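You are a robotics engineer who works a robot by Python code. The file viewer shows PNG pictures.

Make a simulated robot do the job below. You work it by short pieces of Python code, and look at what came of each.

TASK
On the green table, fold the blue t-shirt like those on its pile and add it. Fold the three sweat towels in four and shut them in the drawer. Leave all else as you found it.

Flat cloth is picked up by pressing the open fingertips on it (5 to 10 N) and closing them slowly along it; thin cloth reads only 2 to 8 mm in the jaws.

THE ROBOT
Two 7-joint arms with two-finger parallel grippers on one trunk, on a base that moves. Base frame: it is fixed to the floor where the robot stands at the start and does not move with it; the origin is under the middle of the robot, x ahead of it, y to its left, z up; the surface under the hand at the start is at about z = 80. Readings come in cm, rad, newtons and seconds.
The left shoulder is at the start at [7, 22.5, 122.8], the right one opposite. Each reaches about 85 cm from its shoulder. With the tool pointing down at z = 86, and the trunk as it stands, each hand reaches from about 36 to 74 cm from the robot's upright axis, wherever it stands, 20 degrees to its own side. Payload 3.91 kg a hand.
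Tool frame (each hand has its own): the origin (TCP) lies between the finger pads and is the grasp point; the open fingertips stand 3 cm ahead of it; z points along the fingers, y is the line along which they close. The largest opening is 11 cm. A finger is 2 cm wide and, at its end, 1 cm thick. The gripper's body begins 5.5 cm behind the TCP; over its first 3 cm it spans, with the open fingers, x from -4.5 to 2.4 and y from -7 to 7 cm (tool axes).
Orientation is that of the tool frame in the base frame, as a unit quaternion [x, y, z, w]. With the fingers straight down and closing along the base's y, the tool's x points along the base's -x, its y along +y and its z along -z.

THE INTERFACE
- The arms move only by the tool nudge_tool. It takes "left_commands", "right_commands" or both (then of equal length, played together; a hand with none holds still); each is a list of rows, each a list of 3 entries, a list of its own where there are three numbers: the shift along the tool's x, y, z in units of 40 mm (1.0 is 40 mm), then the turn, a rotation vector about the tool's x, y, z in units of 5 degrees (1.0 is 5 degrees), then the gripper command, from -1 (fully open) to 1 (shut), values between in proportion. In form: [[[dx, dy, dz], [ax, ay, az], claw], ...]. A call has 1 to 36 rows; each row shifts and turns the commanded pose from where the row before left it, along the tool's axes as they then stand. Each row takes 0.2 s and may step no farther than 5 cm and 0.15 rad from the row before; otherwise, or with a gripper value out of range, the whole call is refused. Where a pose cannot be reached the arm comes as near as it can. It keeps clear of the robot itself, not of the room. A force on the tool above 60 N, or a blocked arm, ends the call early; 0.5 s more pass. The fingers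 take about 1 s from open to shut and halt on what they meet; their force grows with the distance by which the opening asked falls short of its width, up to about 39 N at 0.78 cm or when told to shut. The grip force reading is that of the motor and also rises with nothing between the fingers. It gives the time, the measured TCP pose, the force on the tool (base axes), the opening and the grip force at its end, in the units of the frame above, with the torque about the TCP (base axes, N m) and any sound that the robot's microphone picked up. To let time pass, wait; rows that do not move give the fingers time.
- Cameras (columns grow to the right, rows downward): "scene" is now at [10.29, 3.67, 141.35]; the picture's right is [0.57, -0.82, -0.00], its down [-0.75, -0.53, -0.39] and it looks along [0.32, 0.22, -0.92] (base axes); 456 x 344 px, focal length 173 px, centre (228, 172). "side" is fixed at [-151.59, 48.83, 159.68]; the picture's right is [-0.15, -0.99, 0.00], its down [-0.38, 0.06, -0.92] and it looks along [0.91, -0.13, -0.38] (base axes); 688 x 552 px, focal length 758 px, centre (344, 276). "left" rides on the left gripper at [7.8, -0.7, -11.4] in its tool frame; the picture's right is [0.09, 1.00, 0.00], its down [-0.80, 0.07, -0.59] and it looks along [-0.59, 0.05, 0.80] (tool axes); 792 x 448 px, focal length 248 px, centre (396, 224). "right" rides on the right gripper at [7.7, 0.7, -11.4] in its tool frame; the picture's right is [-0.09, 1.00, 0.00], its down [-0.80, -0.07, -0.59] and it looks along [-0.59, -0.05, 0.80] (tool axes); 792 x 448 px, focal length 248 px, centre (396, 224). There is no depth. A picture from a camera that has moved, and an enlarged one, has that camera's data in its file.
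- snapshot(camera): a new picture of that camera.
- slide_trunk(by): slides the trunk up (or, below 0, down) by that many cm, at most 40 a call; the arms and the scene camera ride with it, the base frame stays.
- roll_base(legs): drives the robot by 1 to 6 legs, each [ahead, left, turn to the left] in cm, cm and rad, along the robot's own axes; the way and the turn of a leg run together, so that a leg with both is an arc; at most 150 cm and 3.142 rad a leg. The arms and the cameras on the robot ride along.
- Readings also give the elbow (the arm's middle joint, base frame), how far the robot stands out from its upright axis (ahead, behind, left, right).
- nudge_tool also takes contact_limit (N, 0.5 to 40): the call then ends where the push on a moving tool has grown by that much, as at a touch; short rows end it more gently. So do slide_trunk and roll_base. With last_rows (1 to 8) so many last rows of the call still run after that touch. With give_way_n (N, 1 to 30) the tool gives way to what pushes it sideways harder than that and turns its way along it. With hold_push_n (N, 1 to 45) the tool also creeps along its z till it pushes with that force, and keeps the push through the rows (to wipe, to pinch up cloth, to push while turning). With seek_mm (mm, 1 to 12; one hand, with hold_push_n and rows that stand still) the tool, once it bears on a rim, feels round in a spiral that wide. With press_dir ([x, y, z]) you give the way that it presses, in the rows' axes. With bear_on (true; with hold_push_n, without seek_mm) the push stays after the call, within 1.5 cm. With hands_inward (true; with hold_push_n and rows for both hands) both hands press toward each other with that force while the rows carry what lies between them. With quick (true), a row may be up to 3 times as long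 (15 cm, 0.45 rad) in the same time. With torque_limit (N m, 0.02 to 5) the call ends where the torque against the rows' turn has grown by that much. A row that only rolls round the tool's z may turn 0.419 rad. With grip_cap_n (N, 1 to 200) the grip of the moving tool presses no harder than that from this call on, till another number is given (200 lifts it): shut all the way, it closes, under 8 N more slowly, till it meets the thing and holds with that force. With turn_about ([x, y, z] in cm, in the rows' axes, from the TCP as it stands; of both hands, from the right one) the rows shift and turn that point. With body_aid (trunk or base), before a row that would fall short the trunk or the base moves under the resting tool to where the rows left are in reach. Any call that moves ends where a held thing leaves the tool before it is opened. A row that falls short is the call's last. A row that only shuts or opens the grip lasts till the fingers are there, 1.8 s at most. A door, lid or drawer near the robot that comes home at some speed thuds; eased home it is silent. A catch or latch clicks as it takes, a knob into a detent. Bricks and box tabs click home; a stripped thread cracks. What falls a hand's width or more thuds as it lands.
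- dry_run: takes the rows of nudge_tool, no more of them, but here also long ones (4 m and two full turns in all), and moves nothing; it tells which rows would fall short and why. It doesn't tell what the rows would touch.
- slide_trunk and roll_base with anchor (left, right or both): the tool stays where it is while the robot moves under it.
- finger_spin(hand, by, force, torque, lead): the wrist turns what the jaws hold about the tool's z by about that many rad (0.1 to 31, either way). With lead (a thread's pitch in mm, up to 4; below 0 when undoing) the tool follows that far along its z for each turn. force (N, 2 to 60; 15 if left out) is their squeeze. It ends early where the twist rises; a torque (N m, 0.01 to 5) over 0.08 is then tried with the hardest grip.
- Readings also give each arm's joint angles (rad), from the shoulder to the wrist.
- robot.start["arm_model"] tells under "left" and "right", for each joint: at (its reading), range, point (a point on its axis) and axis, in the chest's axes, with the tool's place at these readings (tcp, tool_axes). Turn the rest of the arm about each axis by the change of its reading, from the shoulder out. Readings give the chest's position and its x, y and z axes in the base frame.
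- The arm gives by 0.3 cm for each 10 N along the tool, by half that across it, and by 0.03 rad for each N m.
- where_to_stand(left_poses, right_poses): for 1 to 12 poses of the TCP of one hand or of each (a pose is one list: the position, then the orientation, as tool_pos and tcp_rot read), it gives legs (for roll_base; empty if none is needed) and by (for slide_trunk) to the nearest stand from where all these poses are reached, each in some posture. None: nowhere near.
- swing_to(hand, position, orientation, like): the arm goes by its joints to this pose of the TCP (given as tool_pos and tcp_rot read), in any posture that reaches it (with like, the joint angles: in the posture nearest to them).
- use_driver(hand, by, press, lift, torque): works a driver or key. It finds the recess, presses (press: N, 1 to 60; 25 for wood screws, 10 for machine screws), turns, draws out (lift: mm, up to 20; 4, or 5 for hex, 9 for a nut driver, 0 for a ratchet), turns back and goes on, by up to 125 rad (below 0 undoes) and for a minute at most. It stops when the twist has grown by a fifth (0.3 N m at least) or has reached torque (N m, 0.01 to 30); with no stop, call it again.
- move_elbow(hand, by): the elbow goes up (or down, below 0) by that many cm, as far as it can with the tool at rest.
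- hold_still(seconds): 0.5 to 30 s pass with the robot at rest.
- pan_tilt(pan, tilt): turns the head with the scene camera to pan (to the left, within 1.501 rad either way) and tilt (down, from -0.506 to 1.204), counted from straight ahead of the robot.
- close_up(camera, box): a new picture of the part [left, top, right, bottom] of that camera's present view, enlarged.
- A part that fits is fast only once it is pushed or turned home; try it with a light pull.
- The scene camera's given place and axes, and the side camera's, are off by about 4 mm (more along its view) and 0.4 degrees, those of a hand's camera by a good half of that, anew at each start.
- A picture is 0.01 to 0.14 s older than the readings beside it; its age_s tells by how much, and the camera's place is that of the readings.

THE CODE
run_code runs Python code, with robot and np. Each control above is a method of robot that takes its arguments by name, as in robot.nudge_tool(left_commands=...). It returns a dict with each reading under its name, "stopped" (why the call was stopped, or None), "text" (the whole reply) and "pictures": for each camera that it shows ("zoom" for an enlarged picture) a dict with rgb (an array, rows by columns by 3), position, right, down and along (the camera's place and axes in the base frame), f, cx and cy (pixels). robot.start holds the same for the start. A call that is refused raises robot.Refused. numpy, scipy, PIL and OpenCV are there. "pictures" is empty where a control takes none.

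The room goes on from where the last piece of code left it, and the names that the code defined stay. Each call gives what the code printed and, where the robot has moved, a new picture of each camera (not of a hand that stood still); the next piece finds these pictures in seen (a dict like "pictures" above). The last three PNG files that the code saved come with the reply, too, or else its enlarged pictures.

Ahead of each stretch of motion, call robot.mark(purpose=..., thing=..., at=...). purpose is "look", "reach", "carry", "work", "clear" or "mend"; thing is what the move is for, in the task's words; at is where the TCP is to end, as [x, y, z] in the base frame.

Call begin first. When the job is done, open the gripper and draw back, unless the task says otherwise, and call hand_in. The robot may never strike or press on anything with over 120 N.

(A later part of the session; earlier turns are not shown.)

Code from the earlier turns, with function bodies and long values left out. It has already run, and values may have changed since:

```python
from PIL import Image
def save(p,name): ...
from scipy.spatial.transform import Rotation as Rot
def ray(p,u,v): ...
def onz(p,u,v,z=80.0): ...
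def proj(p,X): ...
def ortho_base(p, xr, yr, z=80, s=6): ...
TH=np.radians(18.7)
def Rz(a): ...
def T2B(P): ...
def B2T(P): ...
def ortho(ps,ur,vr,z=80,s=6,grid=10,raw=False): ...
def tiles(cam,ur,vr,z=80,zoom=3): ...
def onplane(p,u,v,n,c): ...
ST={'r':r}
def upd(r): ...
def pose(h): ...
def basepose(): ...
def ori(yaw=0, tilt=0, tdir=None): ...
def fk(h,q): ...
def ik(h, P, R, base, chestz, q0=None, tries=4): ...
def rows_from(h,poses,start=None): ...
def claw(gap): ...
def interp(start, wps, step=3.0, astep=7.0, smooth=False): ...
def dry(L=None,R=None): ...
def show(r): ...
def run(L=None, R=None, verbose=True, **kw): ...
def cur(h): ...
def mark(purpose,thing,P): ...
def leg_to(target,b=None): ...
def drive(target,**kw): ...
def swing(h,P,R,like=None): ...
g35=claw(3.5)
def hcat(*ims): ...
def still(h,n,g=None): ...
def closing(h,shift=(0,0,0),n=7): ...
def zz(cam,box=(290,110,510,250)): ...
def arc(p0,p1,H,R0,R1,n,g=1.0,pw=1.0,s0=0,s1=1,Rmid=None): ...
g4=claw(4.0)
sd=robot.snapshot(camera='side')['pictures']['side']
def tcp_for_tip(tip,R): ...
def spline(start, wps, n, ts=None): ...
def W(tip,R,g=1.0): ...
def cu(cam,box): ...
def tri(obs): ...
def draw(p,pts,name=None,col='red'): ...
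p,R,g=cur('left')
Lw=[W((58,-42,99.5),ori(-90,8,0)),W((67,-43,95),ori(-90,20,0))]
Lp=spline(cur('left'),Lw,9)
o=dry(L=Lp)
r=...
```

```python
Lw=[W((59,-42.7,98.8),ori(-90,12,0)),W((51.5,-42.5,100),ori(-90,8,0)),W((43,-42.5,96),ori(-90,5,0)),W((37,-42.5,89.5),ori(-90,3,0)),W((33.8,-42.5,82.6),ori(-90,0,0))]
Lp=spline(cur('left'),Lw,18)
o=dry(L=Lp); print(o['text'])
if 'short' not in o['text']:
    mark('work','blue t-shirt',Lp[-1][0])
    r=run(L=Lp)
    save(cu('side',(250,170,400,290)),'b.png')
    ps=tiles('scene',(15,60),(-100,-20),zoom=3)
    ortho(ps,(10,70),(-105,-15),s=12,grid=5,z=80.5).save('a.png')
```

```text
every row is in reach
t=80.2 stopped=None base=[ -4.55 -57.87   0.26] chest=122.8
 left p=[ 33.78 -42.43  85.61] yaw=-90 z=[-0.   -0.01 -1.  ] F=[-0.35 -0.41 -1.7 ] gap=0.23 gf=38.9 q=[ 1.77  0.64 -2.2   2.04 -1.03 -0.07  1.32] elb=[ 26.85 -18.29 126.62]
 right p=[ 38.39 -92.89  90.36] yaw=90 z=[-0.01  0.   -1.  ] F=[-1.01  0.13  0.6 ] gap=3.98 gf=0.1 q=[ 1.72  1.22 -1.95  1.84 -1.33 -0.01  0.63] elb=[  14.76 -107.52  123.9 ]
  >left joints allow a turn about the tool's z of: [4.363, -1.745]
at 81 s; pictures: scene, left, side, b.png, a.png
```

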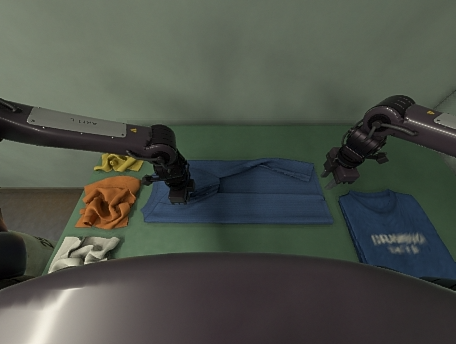

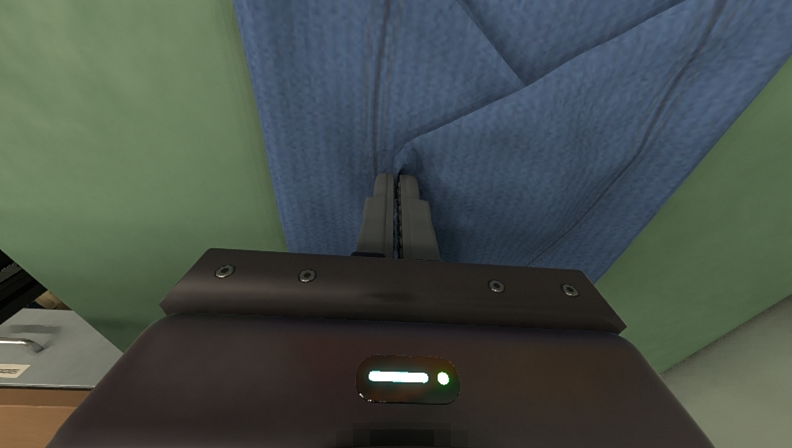

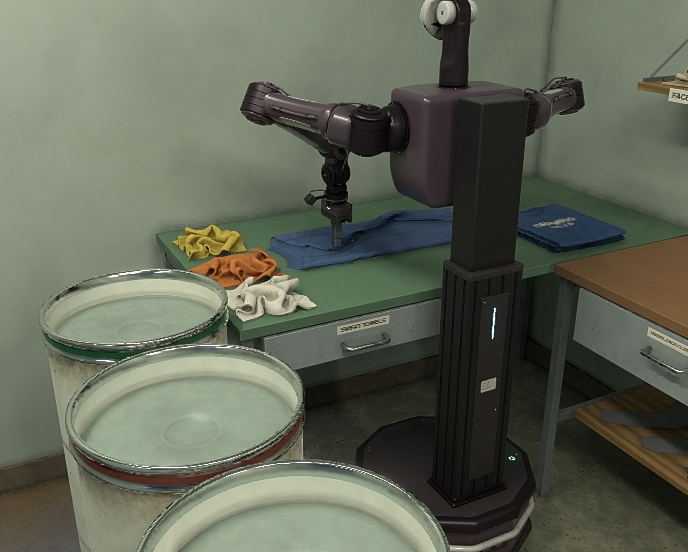

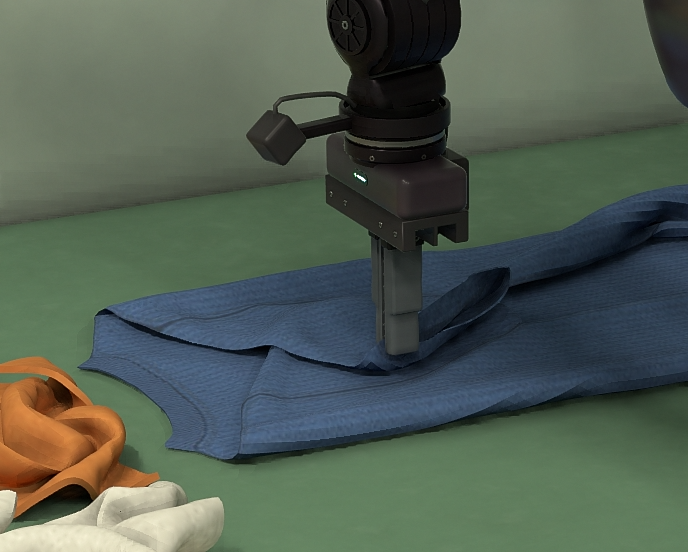

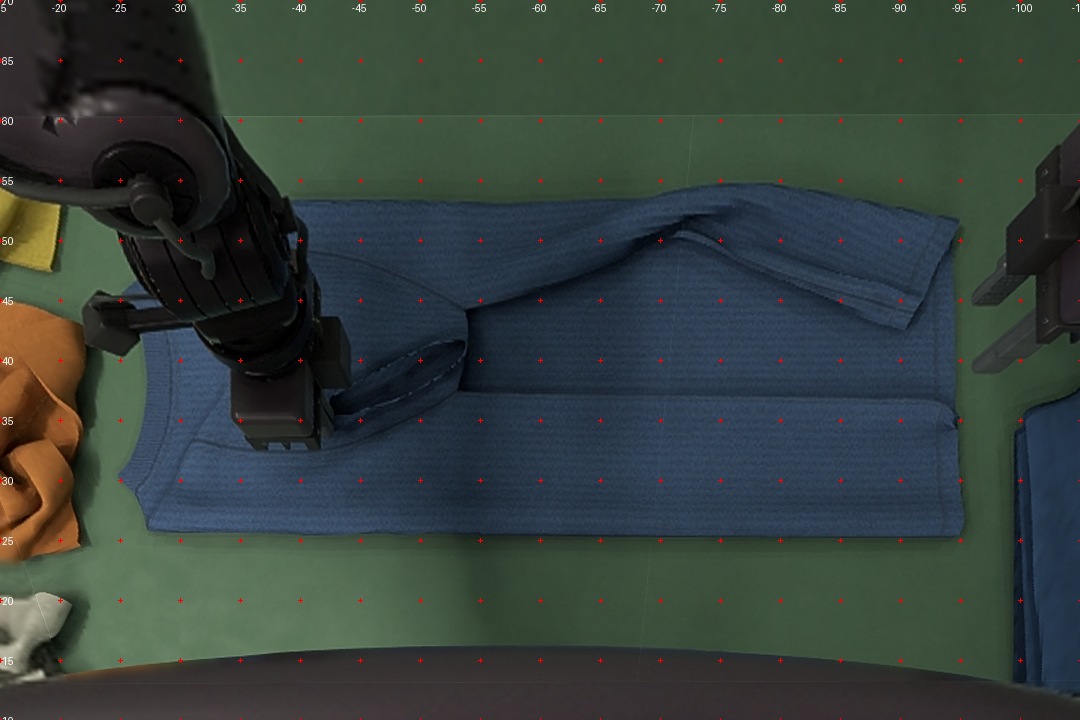

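```python
zr=cu('right',(210,100,430,240)); save(zr,'a.png')
zc=cu('scene',(255,145,335,205)); Image.fromarray(zc['rgb']).resize((912,688),Image.LANCZOS).save('b.png')
pr=robot.snapshot(camera='right')['pictures']['right']
ortho(pr,(35,58),(-98,-75),s=30,grid=2,z=81).save('c.png')
```

```text
at 81 s; pictures: a.png, b.png, c.png
```

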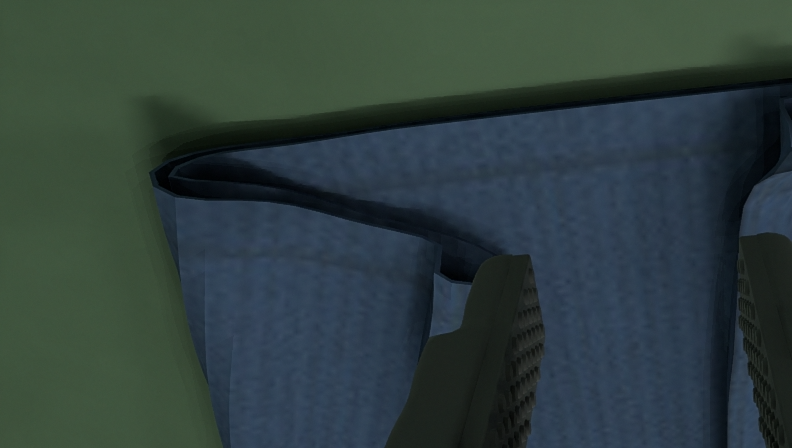

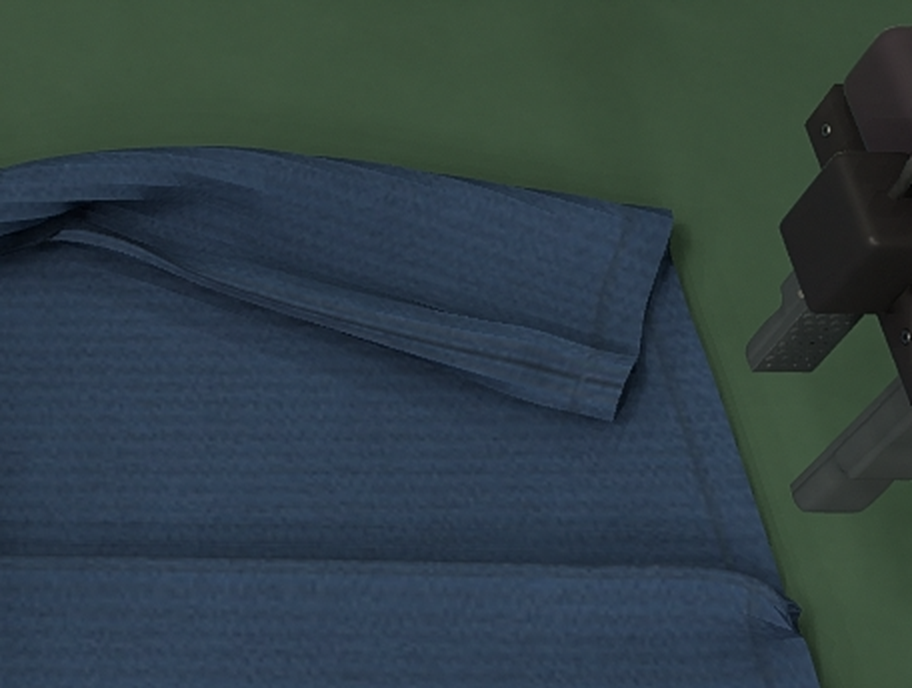

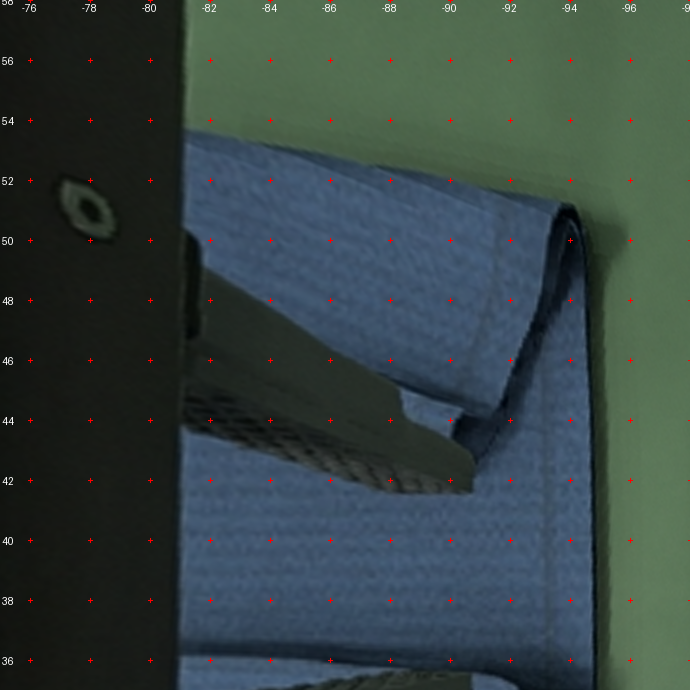

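```python
g45=claw(4.5)
Rp=spline(cur('right'),[((43.2,-89.2,87.5),ori(76),g45),((43.7,-88.8,84.0),ori(76),g45)],7)
Rp+=interp(Rp[-1],[(Rp[-1][0],Rp[-1][1],1.0,5),(Rp[-1][0],Rp[-1][1],1.0,2)])
mark('mend','blue t-shirt',Rp[-1][0])
r=run(R=Rp)
zz('right').save('b.png')
if r['right_finger_gap']>0.12:
    pL,RL,_=cur('left');pR,RR,_=cur('right')
    Rp=spline(cur('right'),[(pR+[-0.2,-1.5,1.5],ori(82),1),((43.0,-93.0,84.6),ori(90),1)],8)
    Lp=interp(cur('left'),[(pL+[-2.0,0.3,-0.5],RL,1,8)])
    r=run(L=Lp,R=Rp)
    ps=tiles('scene',(15,60),(-100,-20),zoom=3)
    ortho(ps,(10,70),(-105,-15),s=12,grid=5,z=80.5).save('a.png')
```

```text
t=85.7 stopped=None base=[ -4.55 -57.87   0.26] chest=122.8
 left p=[ 33.78 -42.46  85.62] yaw=-90 z=[-0.   -0.01 -1.  ] F=[-0.16 -0.47 -0.1 ] gap=0.23 gf=39.3 q=[ 1.77  0.64 -2.2   2.04 -1.03 -0.07  1.32] elb=[ 26.85 -18.29 126.62]
 right p=[ 44.05 -88.94  83.89] yaw=76 z=[ 0.  0. -1.] F=[ 0.16 -0.48  0.3 ] gap=0.23 gf=26.1 q=[ 1.56  0.94 -1.96  1.58 -1.16 -0.02  0.89] elb=[  21.5  -102.89  121.66]
  >right joints allow a turn about the tool's z of: [2.094, -4.014]
t=87.6 stopped=None base=[ -4.55 -57.87   0.26] chest=123.0
 left p=[ 31.81 -41.99  85.17] yaw=-90 z=[-0.   -0.01 -1.  ] F=[ 0.28 -0.41  0.6 ] gap=0.23 gf=38.8 q=[ 1.72  0.69 -2.16  2.09 -1.07 -0.14  1.33] elb=[ 26.16 -16.97 125.44]
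 right p=[ 42.99 -92.86  84.45] yaw=90 z=[-0.  0. -1.] F=[-0.35  0.22 -0.3 ] gap=0.23 gf=26.1 q=[ 1.59  1.04 -2.    1.59 -1.16  0.01  0.55] elb=[  19.4  -104.79  122.44]
  >left joints allow a turn about the tool's z of: [4.363, -1.745]
  >right joints allow a turn about the tool's z of: [2.443, -3.665]
at 88 s; pictures: scene, right, left, side, b.png, a.png
```

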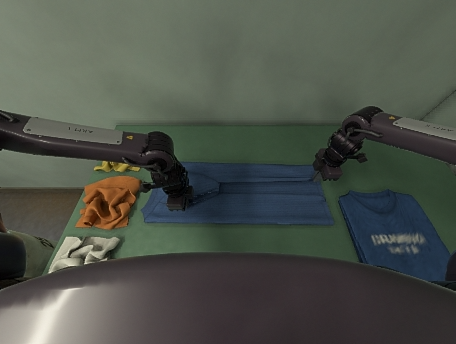

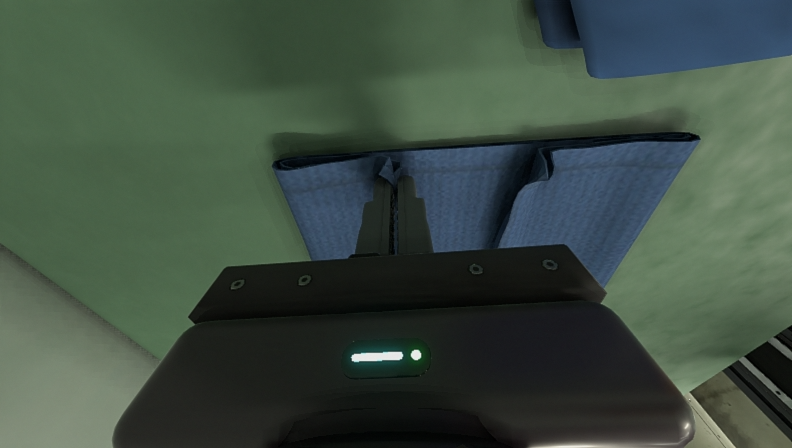

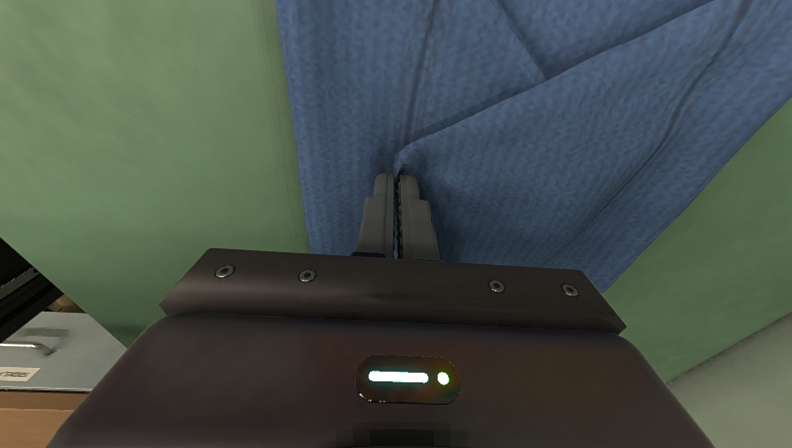

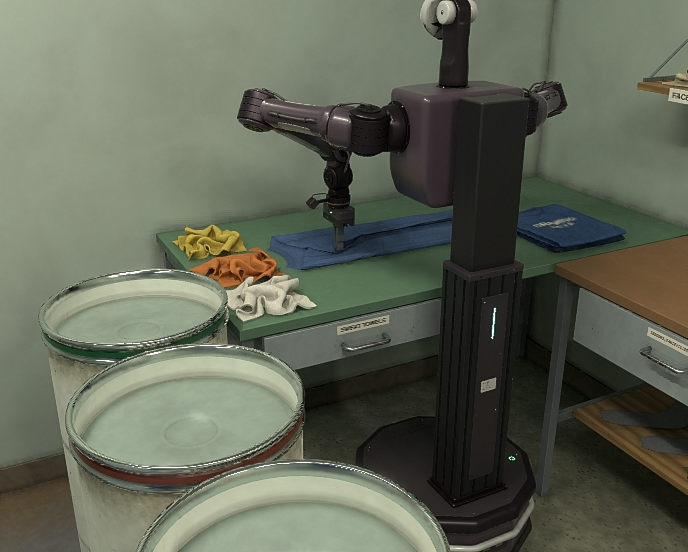

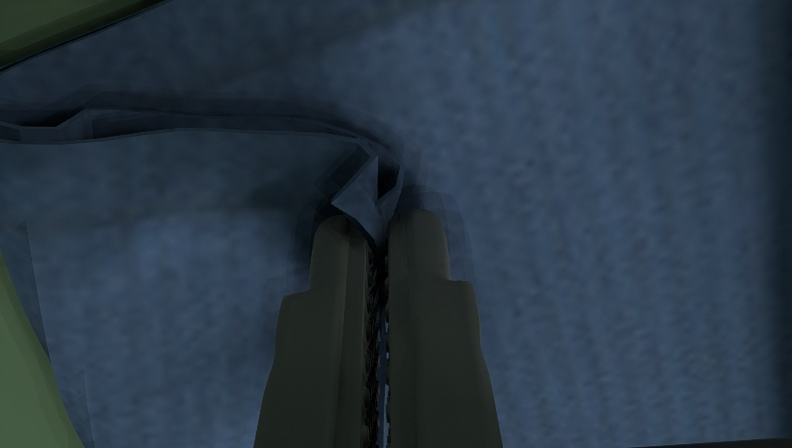

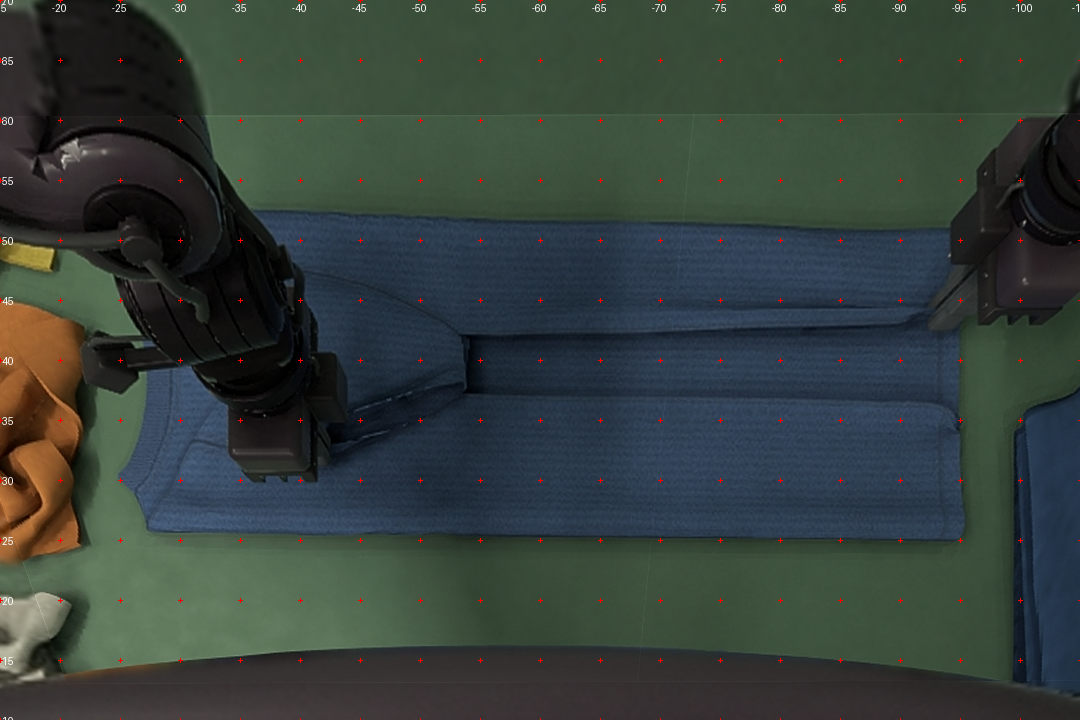

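```python
pL,RL,_=cur('left');pR,RR,_=cur('right')
Lp=interp(cur('left'),[(pL+[-0.2,0,0.0],RL,g4,2),(pL+[-1.5,0,0.0],RL,g4,2),(pL+[-4.5,0,0.2],RL,g4,3),(pL+[-4.5,-1,7],RL,g4,3)])
Rp=interp(cur('right'),[(pR+[-0.2,0,0.0],RR,g4,2),(pR+[-1.5,0,0.0],RR,g4,2),(pR+[-4.0,0,0.1],RR,g4,3),(pR+[-7,0,6],RR,g4,3)])
o=dry(L=Lp,R=Rp); print(o['text'])
if 'short' not in o['text']:
    mark('clear','blue t-shirt',Lp[-1][0])
    r=run(L=Lp,R=Rp)
    ps=tiles('scene',(15,60),(-130,-20),zoom=3)
    ortho(ps,(10,70),(-135,-15),s=10,grid=5,z=80.5).save('a.png')
    save(cu('side',(250,170,470,300)),'b.png')
```

```text
every row is in reach
t=91.0 stopped=None base=[ -4.55 -57.87   0.26] chest=123.0
 left p=[ 27.18 -43.    92.18] yaw=-90 z=[-0.   -0.01 -1.  ] F=[ 0.25  0.13 -0.3 ] gap=4.05 gf=0.1 q=[ 1.87  0.74 -2.06  2.35 -1.21 -0.04  1.54] elb=[ 24.89 -15.92 128.67]
 right p=[ 35.9  -92.98  90.45] yaw=90 z=[-0.  0. -1.] F=[-0.41 -0.28 -0.8 ] gap=4.05 gf=0.1 q=[ 1.74  1.29 -1.96  1.94 -1.34 -0.04  0.63] elb=[  12.09 -108.24  124.1 ]
  >left joints allow a turn about the tool's z of: [4.538, -1.396]
  >right joints allow a turn about the tool's z of: [2.269, -3.665]
at 91 s; pictures: scene, right, left, side, a.png, b.png
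```

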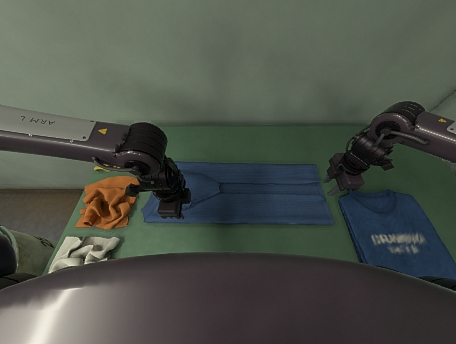

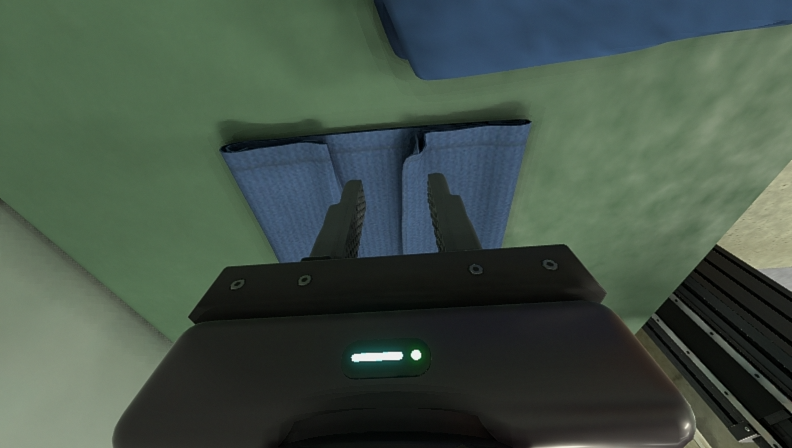

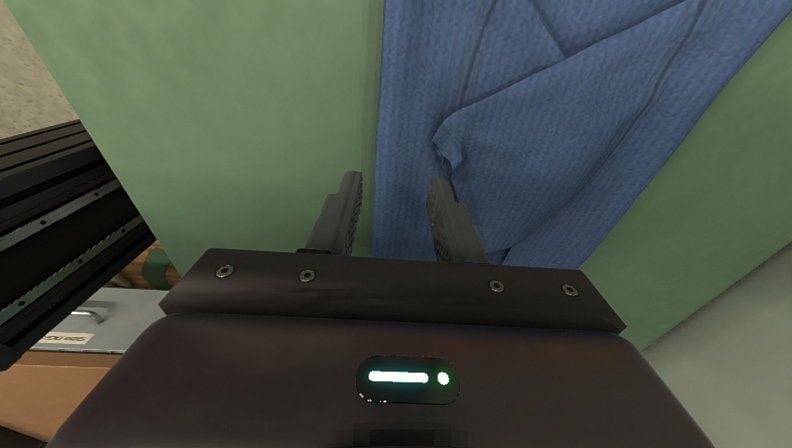

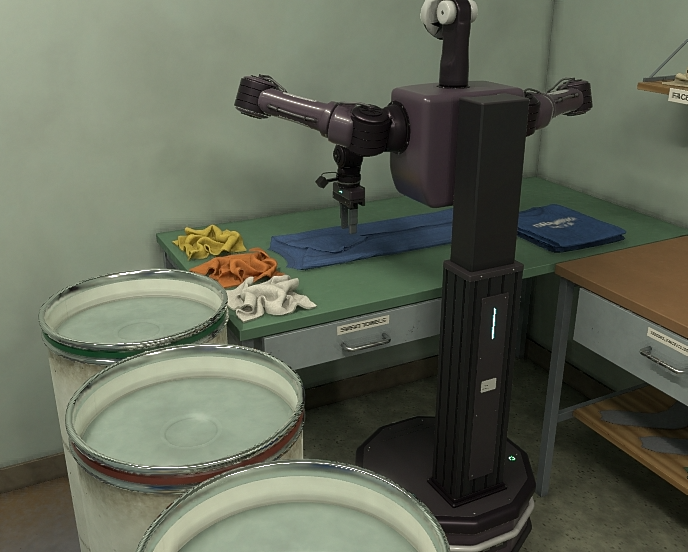

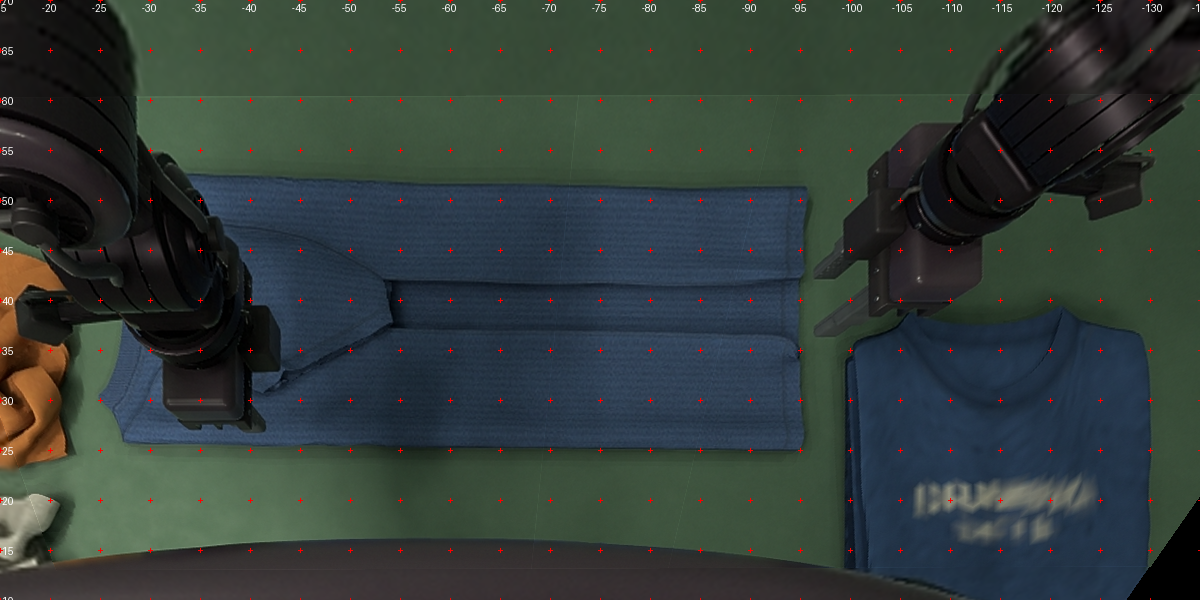

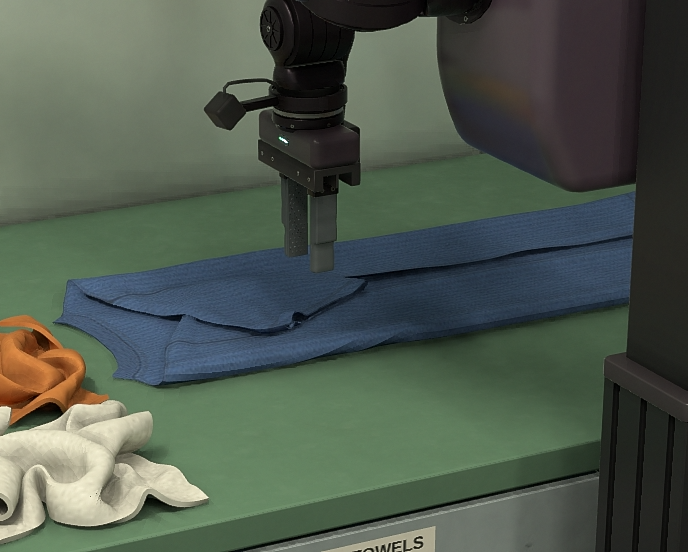

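```python
def remap(ws,base,cz=None):
    # poses meant for a robot at 'base' (chest height cz) -> same robot-relative poses at the present stand
    b=basepose(); dz=0 if cz is None else ST['r']['chest position'][2]-cz
    Rr=Rot.from_euler('z',b[2]-base[2],degrees=True)
    return [(Rr.apply(np.array(w[0],float)-[base[0],base[1],0])+[b[0],b[1],dz],Rr*w[1],w[2]) for w in ws]
def both(v,z,uL=48,uR=28.5,tL=0,tR=0,td=0): return ((uL,v,z),ori(180,tL,td),1.0),((uR,v,z),ori(0,tR,td),1.0)
def test(A,B,cz,verbose=True):
    seqA=[both(-92,90),both(-92,83.2),both(-82,98),both(-72,111)]
    seqB=[both(-72+B[1]-A[1],111),both(-40,99),both(-31,84.5),both(-31,83.2),both(-45,100),both(-56,116,tL=0)]
    L=remap([s[0] for s in seqA],A,cz)+remap([s[0] for s in seqB],B,cz)
    R=remap([s[1] for s in seqA],A,cz)+remap([s[1] for s in seqB],B,cz)
    return dry(L=L,R=R)['text']
for hd in (-20,-30):
    for u0 in (-7,-11):
        for cz in (123,131):
            print(hd,u0,cz,test((u0,-61,hd),(u0,-38,hd),cz).replace('; with body_aid the robot looks for a place from which the rows are in reach','').replace(' (1 is at the shoulder)',''))
```

```text
-20 -7 123 left hand would fall short: row 1, 2, 3 (row 1: the arm would meet the robot's body; short by 5.8 cm and 0.175 rad; another posture of the arm reaches the last pose)
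right hand would fall short: row 7, 8 (row 7: the arm would meet the robot's body; short by 2.8 cm and 0.0 rad; another posture of the arm reaches the last pose)
-20 -7 131 left hand would fall short: row 1, 2, 3 (row 1: the arm would meet the robot's body; short by 7.2 cm and 0.209 rad; another posture of the arm reaches the last pose)
right hand would fall short: row 7, 8 (row 7: the arm would meet the robot's body; short by 4.1 cm and 0.0 rad; another posture of the arm reaches the last pose)
-20 -11 123 left hand would fall short: row 1, 2, 3 (row 1: the arm would meet the robot's body; short by 7.6 cm and 0.227 rad; the last pose is in reach with the trunk moved by 5.0 cm)
right hand would fall short: row 7, 8, 9 (row 7: the arm would meet the robot's body; short by 5.3 cm and 0.0 rad; another posture of the arm reaches the last pose)
-20 -11 131 left hand would fall short: row 1, 2, 3 (row 1: the arm would meet the robot's body; short by 8.9 cm and 0.262 rad; another posture of the arm reaches the last pose)
right hand would fall short: row 3, 7, 8, 9 (row 3: the arm would meet the other arm; short by 11.1 cm and 0.0 rad; another posture of the arm reaches the last pose)
-30 -7 123 left hand would fall short: row 2 (row 2: joint 3 at its end; short by 4.4 cm and 0.0 rad; another posture of the arm reaches the last pose)
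right hand would fall short: row 7, 8, 9 (row 7: the arm would meet the robot's body; short by 13.9 cm and 0.0 rad; another posture of the arm reaches the last pose)
-30 -7 131 left hand would fall short: row 1, 2, 3 (row 1: joint 3 at its end; short by 1.5 cm and 0.035 rad; another posture of the arm reaches the last pose)
right hand would fall short: row 7, 8, 9 (row 7: the arm would meet the robot's body; short by 14.9 cm and 0.0 rad; another posture of the arm reaches the last pose)
-30 -11 123 left hand would fall short: row 1, 2, 3 (row 1: joint 3 at its end; short by 2.4 cm and 0.07 rad; another posture of the arm reaches the last pose)
right hand would fall short: row 7, 8, 9 (row 7: the arm would meet the robot's body; short by 17.1 cm and 0.0 rad; another posture of the arm reaches the last pose)
-30 -11 131 left hand would fall short: row 1, 2, 3 (row 1: joint 3 at its end; short by 3.8 cm and 0.105 rad; another posture of the arm reaches the last pose)
right hand would fall short: row 7, 8, 9 (row 7: the arm would meet the robot's body; short by 17.1 cm and 0.0 rad; another posture of the arm reaches the last pose)
at 91 s; pictures: scene, side
```

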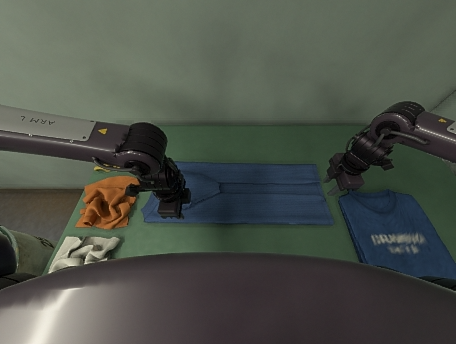

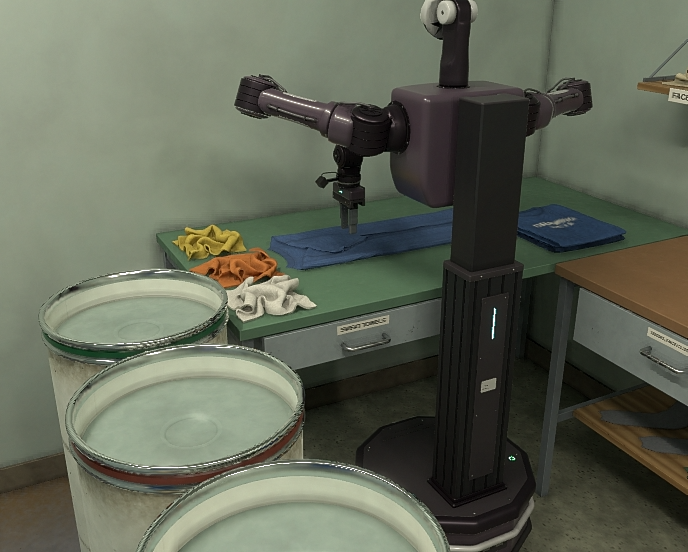

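```python
def short(t): return t.replace('; with body_aid the robot looks for a place from which the rows are in reach','').replace(' (1 is at the shoulder)','').replace('; another posture of the arm reaches the last pose','').replace('\n',' || ')
def test(A,B,cz):
    seqA=[both(-92,90),both(-92,83.2),both(-77,99),both(-63,112)]
    seqB=[both(-63,112),both(-46,99),both(-31,84.5),both(-31,83.2),both(-45,100),both(-56,116)]
    M=tuple((np.array(A)+np.array(B))/2)
    L=remap([s[0] for s in seqA],A,cz)+remap([seqB[0][0]],M,cz)+remap([s[0] for s in seqB],B,cz)
    R=remap([s[1] for s in seqA],A,cz)+remap([seqB[0][1]],M,cz)+remap([s[1] for s in seqB],B,cz)
    return dry(L=L,R=R)['text']
for A,B in [((-7,-61,-36),(-7,-38,-8)),((-7,-61,-42),(-7,-38,-12)),((-7,-61,-36),(-7,-38,0)),((-5,-61,-33),(-5,-38,-12))]:
    for cz in (123,130):
        print(A,B,cz,short(test(A,B,cz)))
```

```text
(-7, -61, -36) (-7, -38, -8) 123 left hand would fall short: row 6, 7, 11 (row 6: the arm would meet the robot's body; short by 12.6 cm and 0.122 rad; no clear posture reaches the last pose from here; it does with the base 10.0 cm ahead and 0.0 to the left; it does with the tool turned by [-0.087, -0.244, 0.0] rad about the base axes) || right hand would fall short: row 4, 7, 8, 9, 10, 11 (row 4: the arm would meet the robot's body; short by 3.6 cm and 0.0 rad)
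(-7, -61, -36) (-7, -38, -8) 130 left hand would fall short: row 2, 6, 7, 11 (row 2: joint 3 at its end; short by 2.0 cm and 0.0 rad; no clear posture reaches the last pose from here; it does with the base 10.0 cm ahead and 0.0 to the left; it does with the tool turned by [0.122, -0.227, 0.0] rad about the base axes) || right hand would fall short: row 4, 10, 11 (row 4: the arm would meet the robot's body; short by 2.4 cm and 0.0 rad)
(-7, -61, -42) (-7, -38, -12) 123 left hand would fall short: row 4, 6, 7, 11 (row 4: joint 3, 5 at its end; short by 0.6 cm and 0.0 rad; the last pose is in reach with the trunk moved by -5.0 cm) || right hand would fall short: row 4, 5, 7, 8, 10, 11 (row 4: the arm would meet the robot's body; short by 8.2 cm and 0.0 rad)
(-7, -61, -42) (-7, -38, -12) 130 left hand would fall short: row 6, 7, 11 (row 6: the arm would meet the robot's body; short by 7.0 cm and 0.052 rad; the last pose is in reach with the trunk moved by 5.0 cm) || right hand would fall short: row 4, 5 (row 4: the arm would meet the robot's body; short by 8.4 cm and 0.0 rad)
(-7, -61, -36) (-7, -38, 0) 123 left hand would fall short: row 6, 7, 11 (row 6: the arm would meet the robot's body; short by 19.4 cm and 0.209 rad; no clear posture reaches the last pose from here; it does with the base 0.0 cm ahead and -10.0 to the left and the trunk moved by 15.0; it does with the tool turned by [-0.227, -0.471, 0.0] rad about the base axes) || right hand would fall short: row 4, 7, 8, 9, 10, 11 (row 4: the arm would meet the robot's body; short by 3.6 cm and 0.0 rad)
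(-7, -61, -36) (-7, -38, 0) 130 left hand would fall short: row 2, 6, 7, 11 (row 2: joint 3 at its end; short by 2.0 cm and 0.0 rad; no clear posture reaches the last pose from here; it does with the base 7.1 cm ahead and -7.1 to the left; it does with the tool turned by [-0.227, -0.471, 0.0] rad about the base axes) || right hand would fall short: row 4, 7, 8, 10, 11 (row 4: the arm would meet the robot's body; short by 2.4 cm and 0.0 rad)
(-5, -61, -33) (-5, -38, -12) 123 left hand would fall short: row 6, 7, 11 (row 6: the arm would meet the robot's body; short by 8.0 cm and 0.07 rad; the last pose is in reach with the trunk moved by -5.0 cm) || right hand would fall short: row 7, 8, 9, 10, 11 (row 7: joint 5, 7 at its end; short by 6.1 cm and 0.0 rad)
(-5, -61, -33) (-5, -38, -12) 130 left hand would fall short: row 2, 6, 7 (row 2: joint 3 at its end; short by 2.3 cm and 0.0 rad) || right hand would fall short: row 7, 8, 10, 11 (row 7: joint 5, 7 at its end; short by 1.1 cm and 0.0 rad)
at 91 s; pictures: scene, side
```

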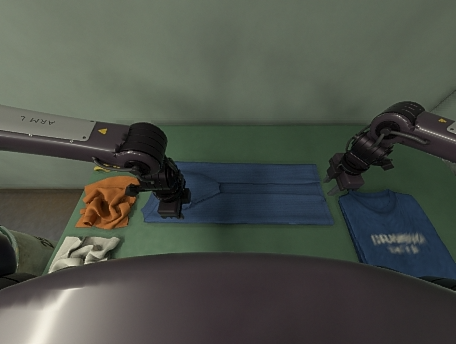

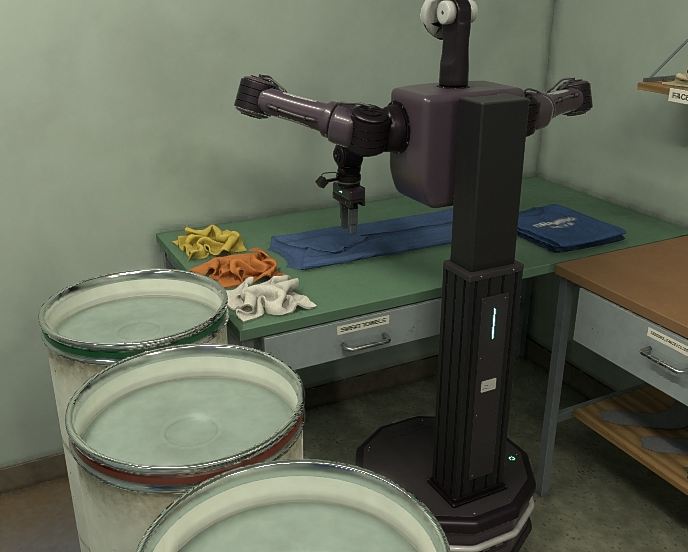

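```python
def both(v,z,yR=0,uL=48,uR=28.5,tL=0,tR=0,td=0,yL=180): return ((uL,v,z),ori(yL,tL,td),1.0),((uR,v,z),ori(yR,tR,td),1.0)
def chain(segs,cz):
    L=[];R=[]
    for base,seq in segs:
        L+=remap([s[0] for s in seq],base,cz);R+=remap([s[1] for s in seq],base,cz)
    return short(dry(L=L,R=R)['text'])
def test(A,B,cz,yR=20,v1=-78,h=108):
    B1=(A[0],B[1],A[2]); v2=v1+B[1]-A[1]; M=tuple((np.array(B1)+np.array(B))/2)
    return chain([(A,[both(-92,90,-yR),both(-92,83.2,-yR),both(-87,95,-yR/2),both(v1,h)]),(M,[both(v2,h)]),(B,[both(v2,h),both(-42,97,yR/2),both(-31,84.5,yR),both(-31,83.2,yR),both(-36,100,yR)])],cz)
for A,B in [((-7,-61,-38),(-10,-38,-12)),((-7,-61,-38),(-10,-38,-18)),((-7,-61,-38),(-7,-38,-15)),((-7,-61,-40),(-13,-38,-14))]:
    for cz in (123,128):
        print(A,B,cz,test(A,B,cz))
```

```text
(-7, -61, -38) (-10, -38, -12) 123 left hand would fall short: row 6 (row 6: the arm would meet the robot's body; short by 1.6 cm and 0.035 rad)
(-7, -61, -38) (-10, -38, -12) 128 left hand would fall short: row 6 (row 6: the arm would meet the robot's body; short by 0.5 cm and 0.017 rad)
(-7, -61, -38) (-10, -38, -18) 123 right hand would fall short: row 8, 9 (row 8: the arm would meet the robot's body; short by 3.0 cm and 0.035 rad; the last pose is in reach with the trunk moved by -30.0 cm)
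(-7, -61, -38) (-10, -38, -18) 128 right hand would fall short: row 8, 9 (row 8: the arm would meet the robot's body; short by 3.2 cm and 0.035 rad; the last pose is in reach with the trunk moved by -35.0 cm)
(-7, -61, -38) (-7, -38, -15) 123 every row is in reach
(-7, -61, -38) (-7, -38, -15) 128 every row is in reach
(-7, -61, -40) (-13, -38, -14) 123 left hand would fall short: row 6 (row 6: joint 3 at its end; short by 2.2 cm and 0.035 rad) || right hand would fall short: row 8 (row 8: the arm would meet the robot's body; short by 0.6 cm and 0.0 rad; the last pose is in reach with the trunk moved by -20.0 cm)
(-7, -61, -40) (-13, -38, -14) 128 left hand would fall short: row 6 (row 6: joint 3 at its end; short by 1.0 cm and 0.017 rad) || right hand would fall short: row 8, 9 (row 8: the arm would meet the robot's body; short by 1.7 cm and 0.017 rad; the last pose is in reach with the trunk moved by 20.0 cm)
at 91 s; pictures: scene, side
```

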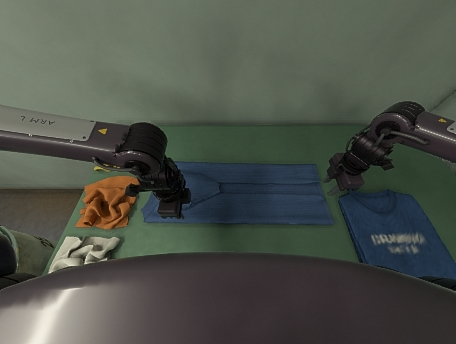

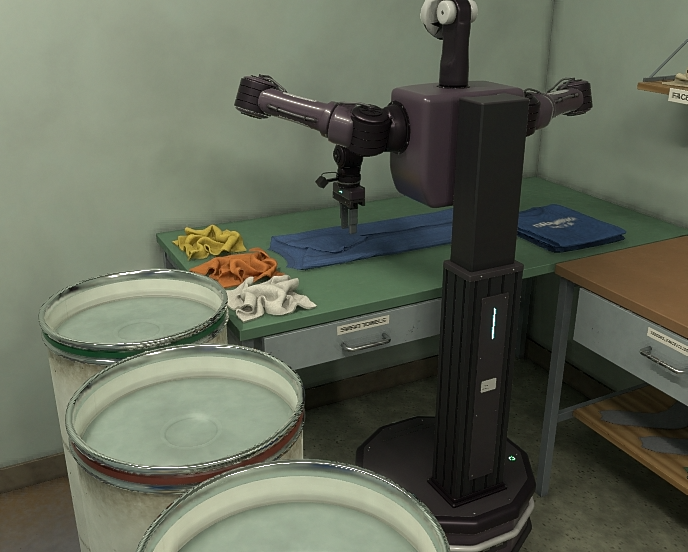

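```python
sc=robot.snapshot(camera='scene')['pictures']['scene']; C=B2T(sc['position']); print(C)
C0=C+np.array([-26.81+4.55,-57.38+57.87,0])
zs=cu('side',(325,305,425,385)); save(zs,'a.png')
def tri_rays(rs):
    A=np.zeros((3,3));b=np.zeros(3)
    for o,d in rs:
        d=d/np.linalg.norm(d);M=np.eye(3)-np.outer(d,d);A+=M;b+=M@o
    return np.linalg.solve(A,b)
def rayT(p,u,v):
    o,d=ray(p,u,v); return B2T(o), d@Rz(TH)
for (u,v),ap in (((347,350),(-6.0,-31,80)),((386,341),(-6.0,-41,80))):
    print(tri_rays([rayT(sd,u,v),(C0,np.array(ap)-C0)]))
save(cu('side',(215,300,315,380)),'b.png')
```

```text
[  7.82 -57.55 142.48]
[ -4.32 -26.28  69.55]
[ -4.19 -37.79  69.28]
at 91 s; pictures: a.png, b.png
```

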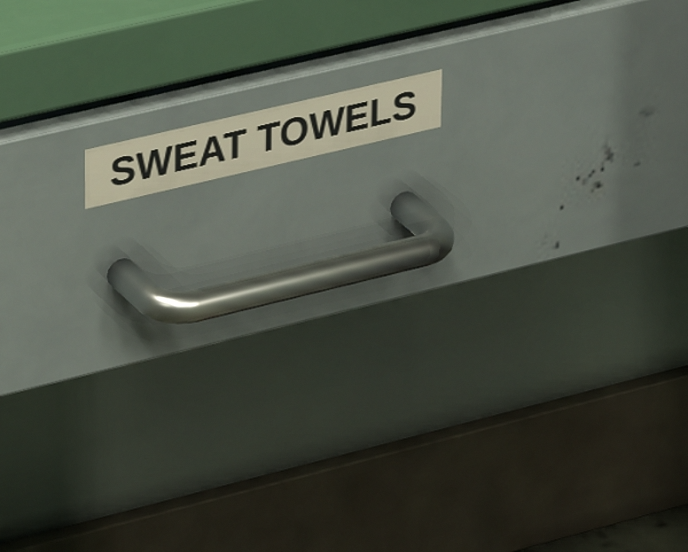

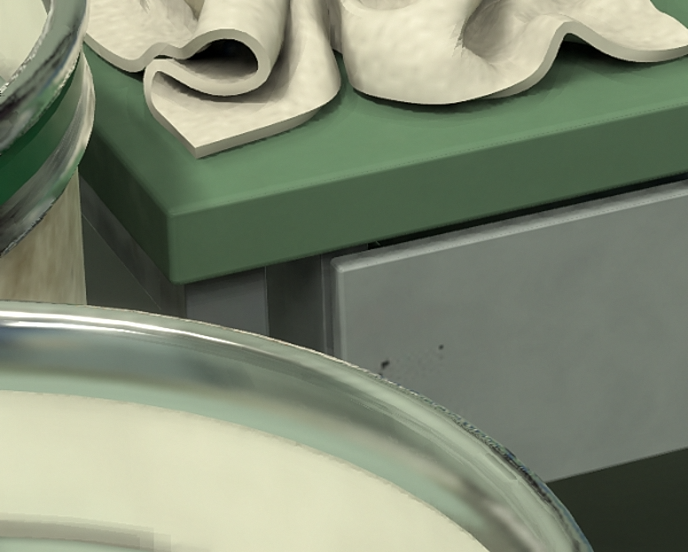

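```python
A=(-7,-61,-38)
mark('reach','blue t-shirt',(28.5,-92.3,88))
r=drive(A)
g4=claw(4.0)
Lp=spline(cur('left'),[((47.8,-92.2,88),ori(180),g4)],13)
Rp=spline(cur('right'),[((22,-101,90),ori(10),g4),((28.7,-92.2,88),ori(-15),g4)],13)
o=dry(L=Lp,R=Rp); print(o['text'])
if 'short' not in o['text']:
    r=run(L=Lp,R=Rp)
    pl=robot.snapshot(camera='left')['pictures']['left']; pr=robot.snapshot(camera='right')['pictures']['right']
    hcat(ortho(pl,(35,60),(-105,-80),s=20,grid=5,z=81),ortho(pr,(18,43),(-105,-80),s=20,grid=5,z=81)).save('a.png')
```

```text
t=93.3 stopped=None base=[ -6.99 -60.88 -37.72] chest=122.9
 left p=[ 26.98 -68.79  92.15] yaw=-128 z=[-0.01 -0.   -1.  ] F=[ 0.06 -0.44  0.  ] gap=4.05 gf=0.1 q=[ 1.87  0.74 -2.06  2.34 -1.2  -0.04  1.54] elb=[ 41.84 -46.24 128.63]
 right p=[   3.16 -113.66   90.48] yaw=52 z=[ 0.  0. -1.] F=[0.   0.63 0.  ] gap=4.05 gf=0.1 q=[ 1.74  1.29 -1.96  1.94 -1.34 -0.04  0.63] elb=[ -24.78 -111.1   123.65]
every row is in reach
t=97.1 stopped=None base=[ -6.99 -60.88 -37.72] chest=122.8
 left p=[ 47.94 -92.42  88.12] yaw=180 z=[ 0.01 -0.   -1.  ] F=[-0.41  0.35 -0.4 ] gap=4.05 gf=0.0 q=[ 1.64  0.01 -2.22  0.8  -1.11  0.48 -0.04] elb=[ 35.27 -66.63 124.08]
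 right p=[ 28.54 -92.31  88.11] yaw=-15 z=[-0. -0. -1.] F=[-0.44  0.26  0.  ] gap=4.05 gf=0.0 q=[ 1.64  0.24 -1.93  1.53 -1.23  0.07  2.47] elb=[   4.56 -104.88  124.42]
  >left joints allow a turn about the tool's z of: [3.142, -3.491]
  >right joints allow a turn about the tool's z of: [0.524, -5.76]
at 97 s; pictures: scene, right, left, side, a.png
```

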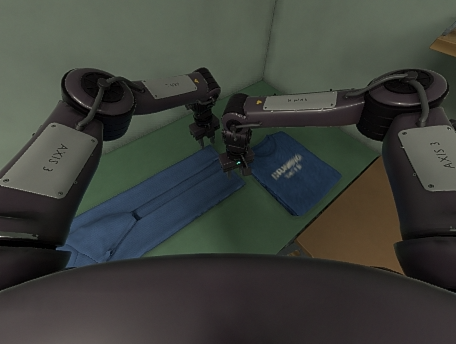

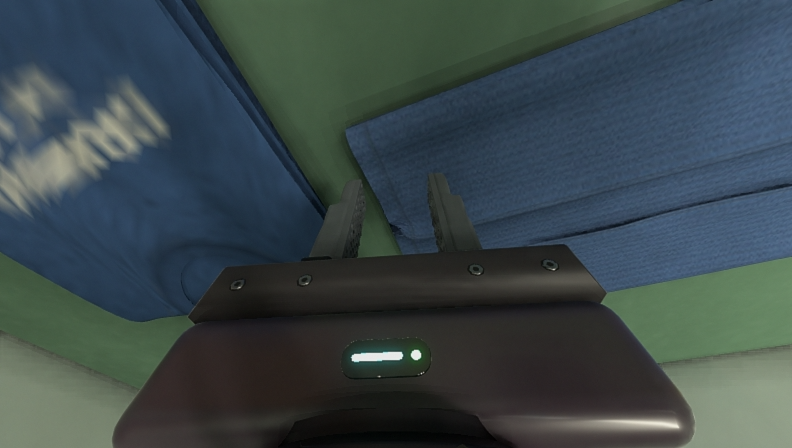

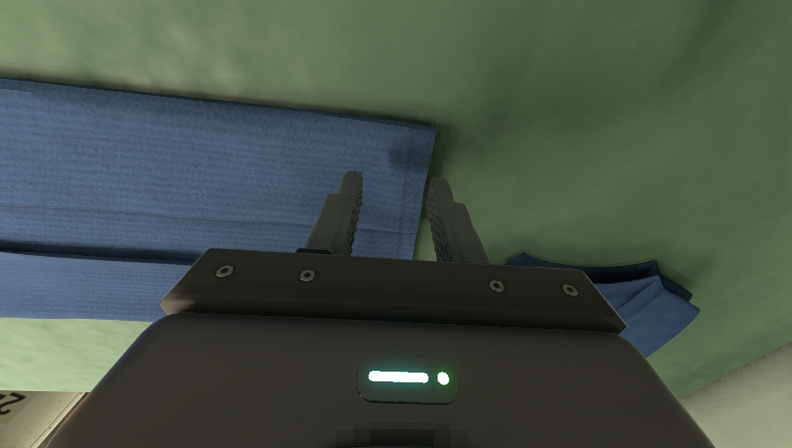

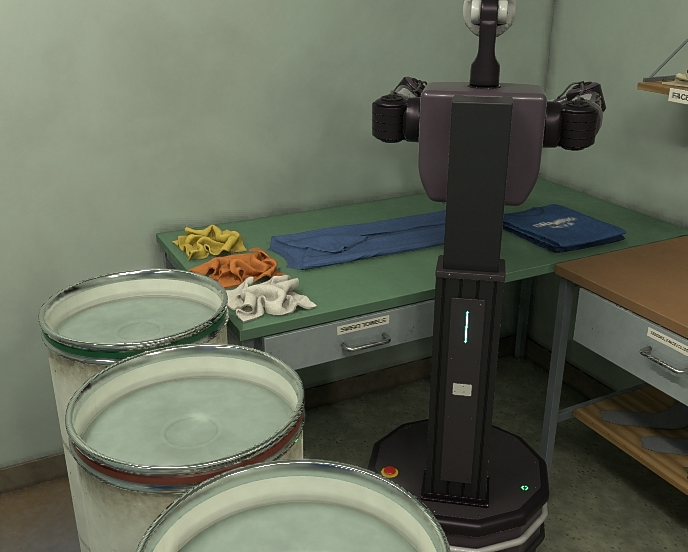

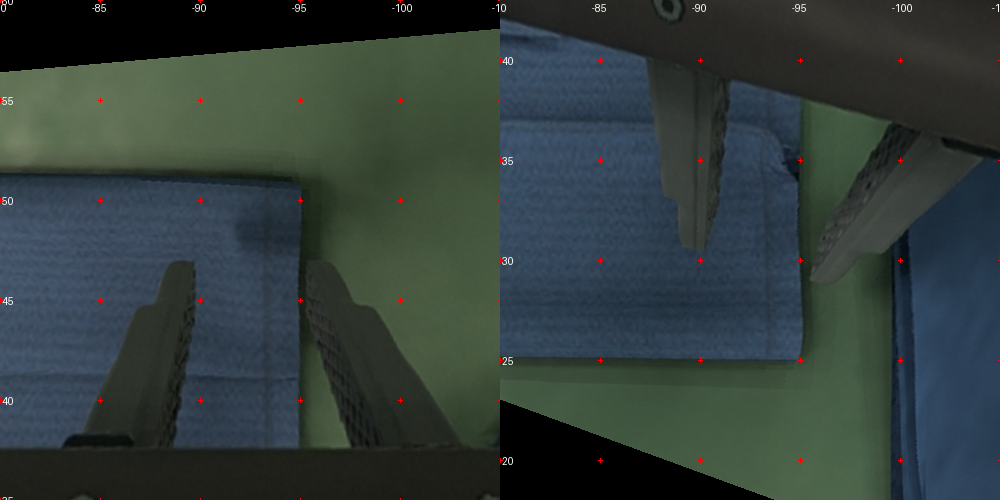

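```python
Lp=interp(cur('left'),[((47.8,-92.0,84.1),ori(180),g4,4)])
Rp=interp(cur('right'),[((28.5,-92.0,84.1),ori(-15),g4,4)])
o=dry(L=Lp+[((47.8,-92.0,82.5),ori(180),g4)],R=Rp+[((28.5,-92.0,82.5),ori(-15),g4)]); print(o['text'])
if 'short' not in o['text']:
    r=run(L=Lp,R=Rp,verbose=False)
    r=run(L=still('left',4),R=still('right',4),hold_push_n=8)
    if min(r['left_ft_force'][2],r['right_ft_force'][2])>4:
        mark('work','blue t-shirt',pose('right')[0])
        r=run(L=closing('left',(0,1.6,0),n=8),R=closing('right',(0.3,1.6,0),n=8),hold_push_n=8)
    hcat(zz('left'),zz('right')).save('a.png')
```

```text
every row is in reach
t=100.1 stopped=None base=[ -6.99 -60.89 -37.72] chest=123.0
 left p=[ 47.57 -91.89  83.41] yaw=180 z=[-0. -0. -1.] F=[-0.85  0.29  5.5 ] gap=4.05 gf=0.0 q=[ 1.52 -0.02 -2.21  0.67 -1.09  0.45 -0.09] elb=[ 34.16 -67.15 120.36]
 right p=[ 28.82 -91.9   83.53] yaw=-15 z=[-0. -0. -1.] F=[-0.61 -1.17  7.4 ] gap=4.05 gf=0.1 q=[ 1.55  0.2  -1.97  1.45 -1.16  0.02  2.43] elb=[   5.34 -104.25  121.28]
  >left joints allow a turn about the tool's z of: [3.142, -3.665]
  >right joints allow a turn about the tool's z of: [0.698, -5.76]
t=102.2 stopped=None base=[ -6.99 -60.89 -37.72] chest=123.0
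 left p=[ 47.58 -90.57  83.52] yaw=-180 z=[-0.01 -0.   -1.  ] F=[-0.01 -1.26  7.  ] gap=0.47 gf=38.9 q=[ 1.54  0.06 -2.17  0.79 -1.09  0.39 -0.07] elb=[ 35.85 -65.89 120.82]
 right p=[ 29.02 -90.52  83.62] yaw=-15 z=[ 0.01 -0.   -1.  ] F=[ 0.88 -1.46  9.2 ] gap=0.85 gf=18.1 q=[ 1.54  0.18 -1.96  1.46 -1.17 -0.    2.47] elb=[   6.2  -104.03  121.12]
  >left joints allow a turn about the tool's z of: [3.142, -3.665]
  >right joints allow a turn about the tool's z of: [0.698, -5.76]
at 102 s; pictures: scene, right, left, side, a.png
```

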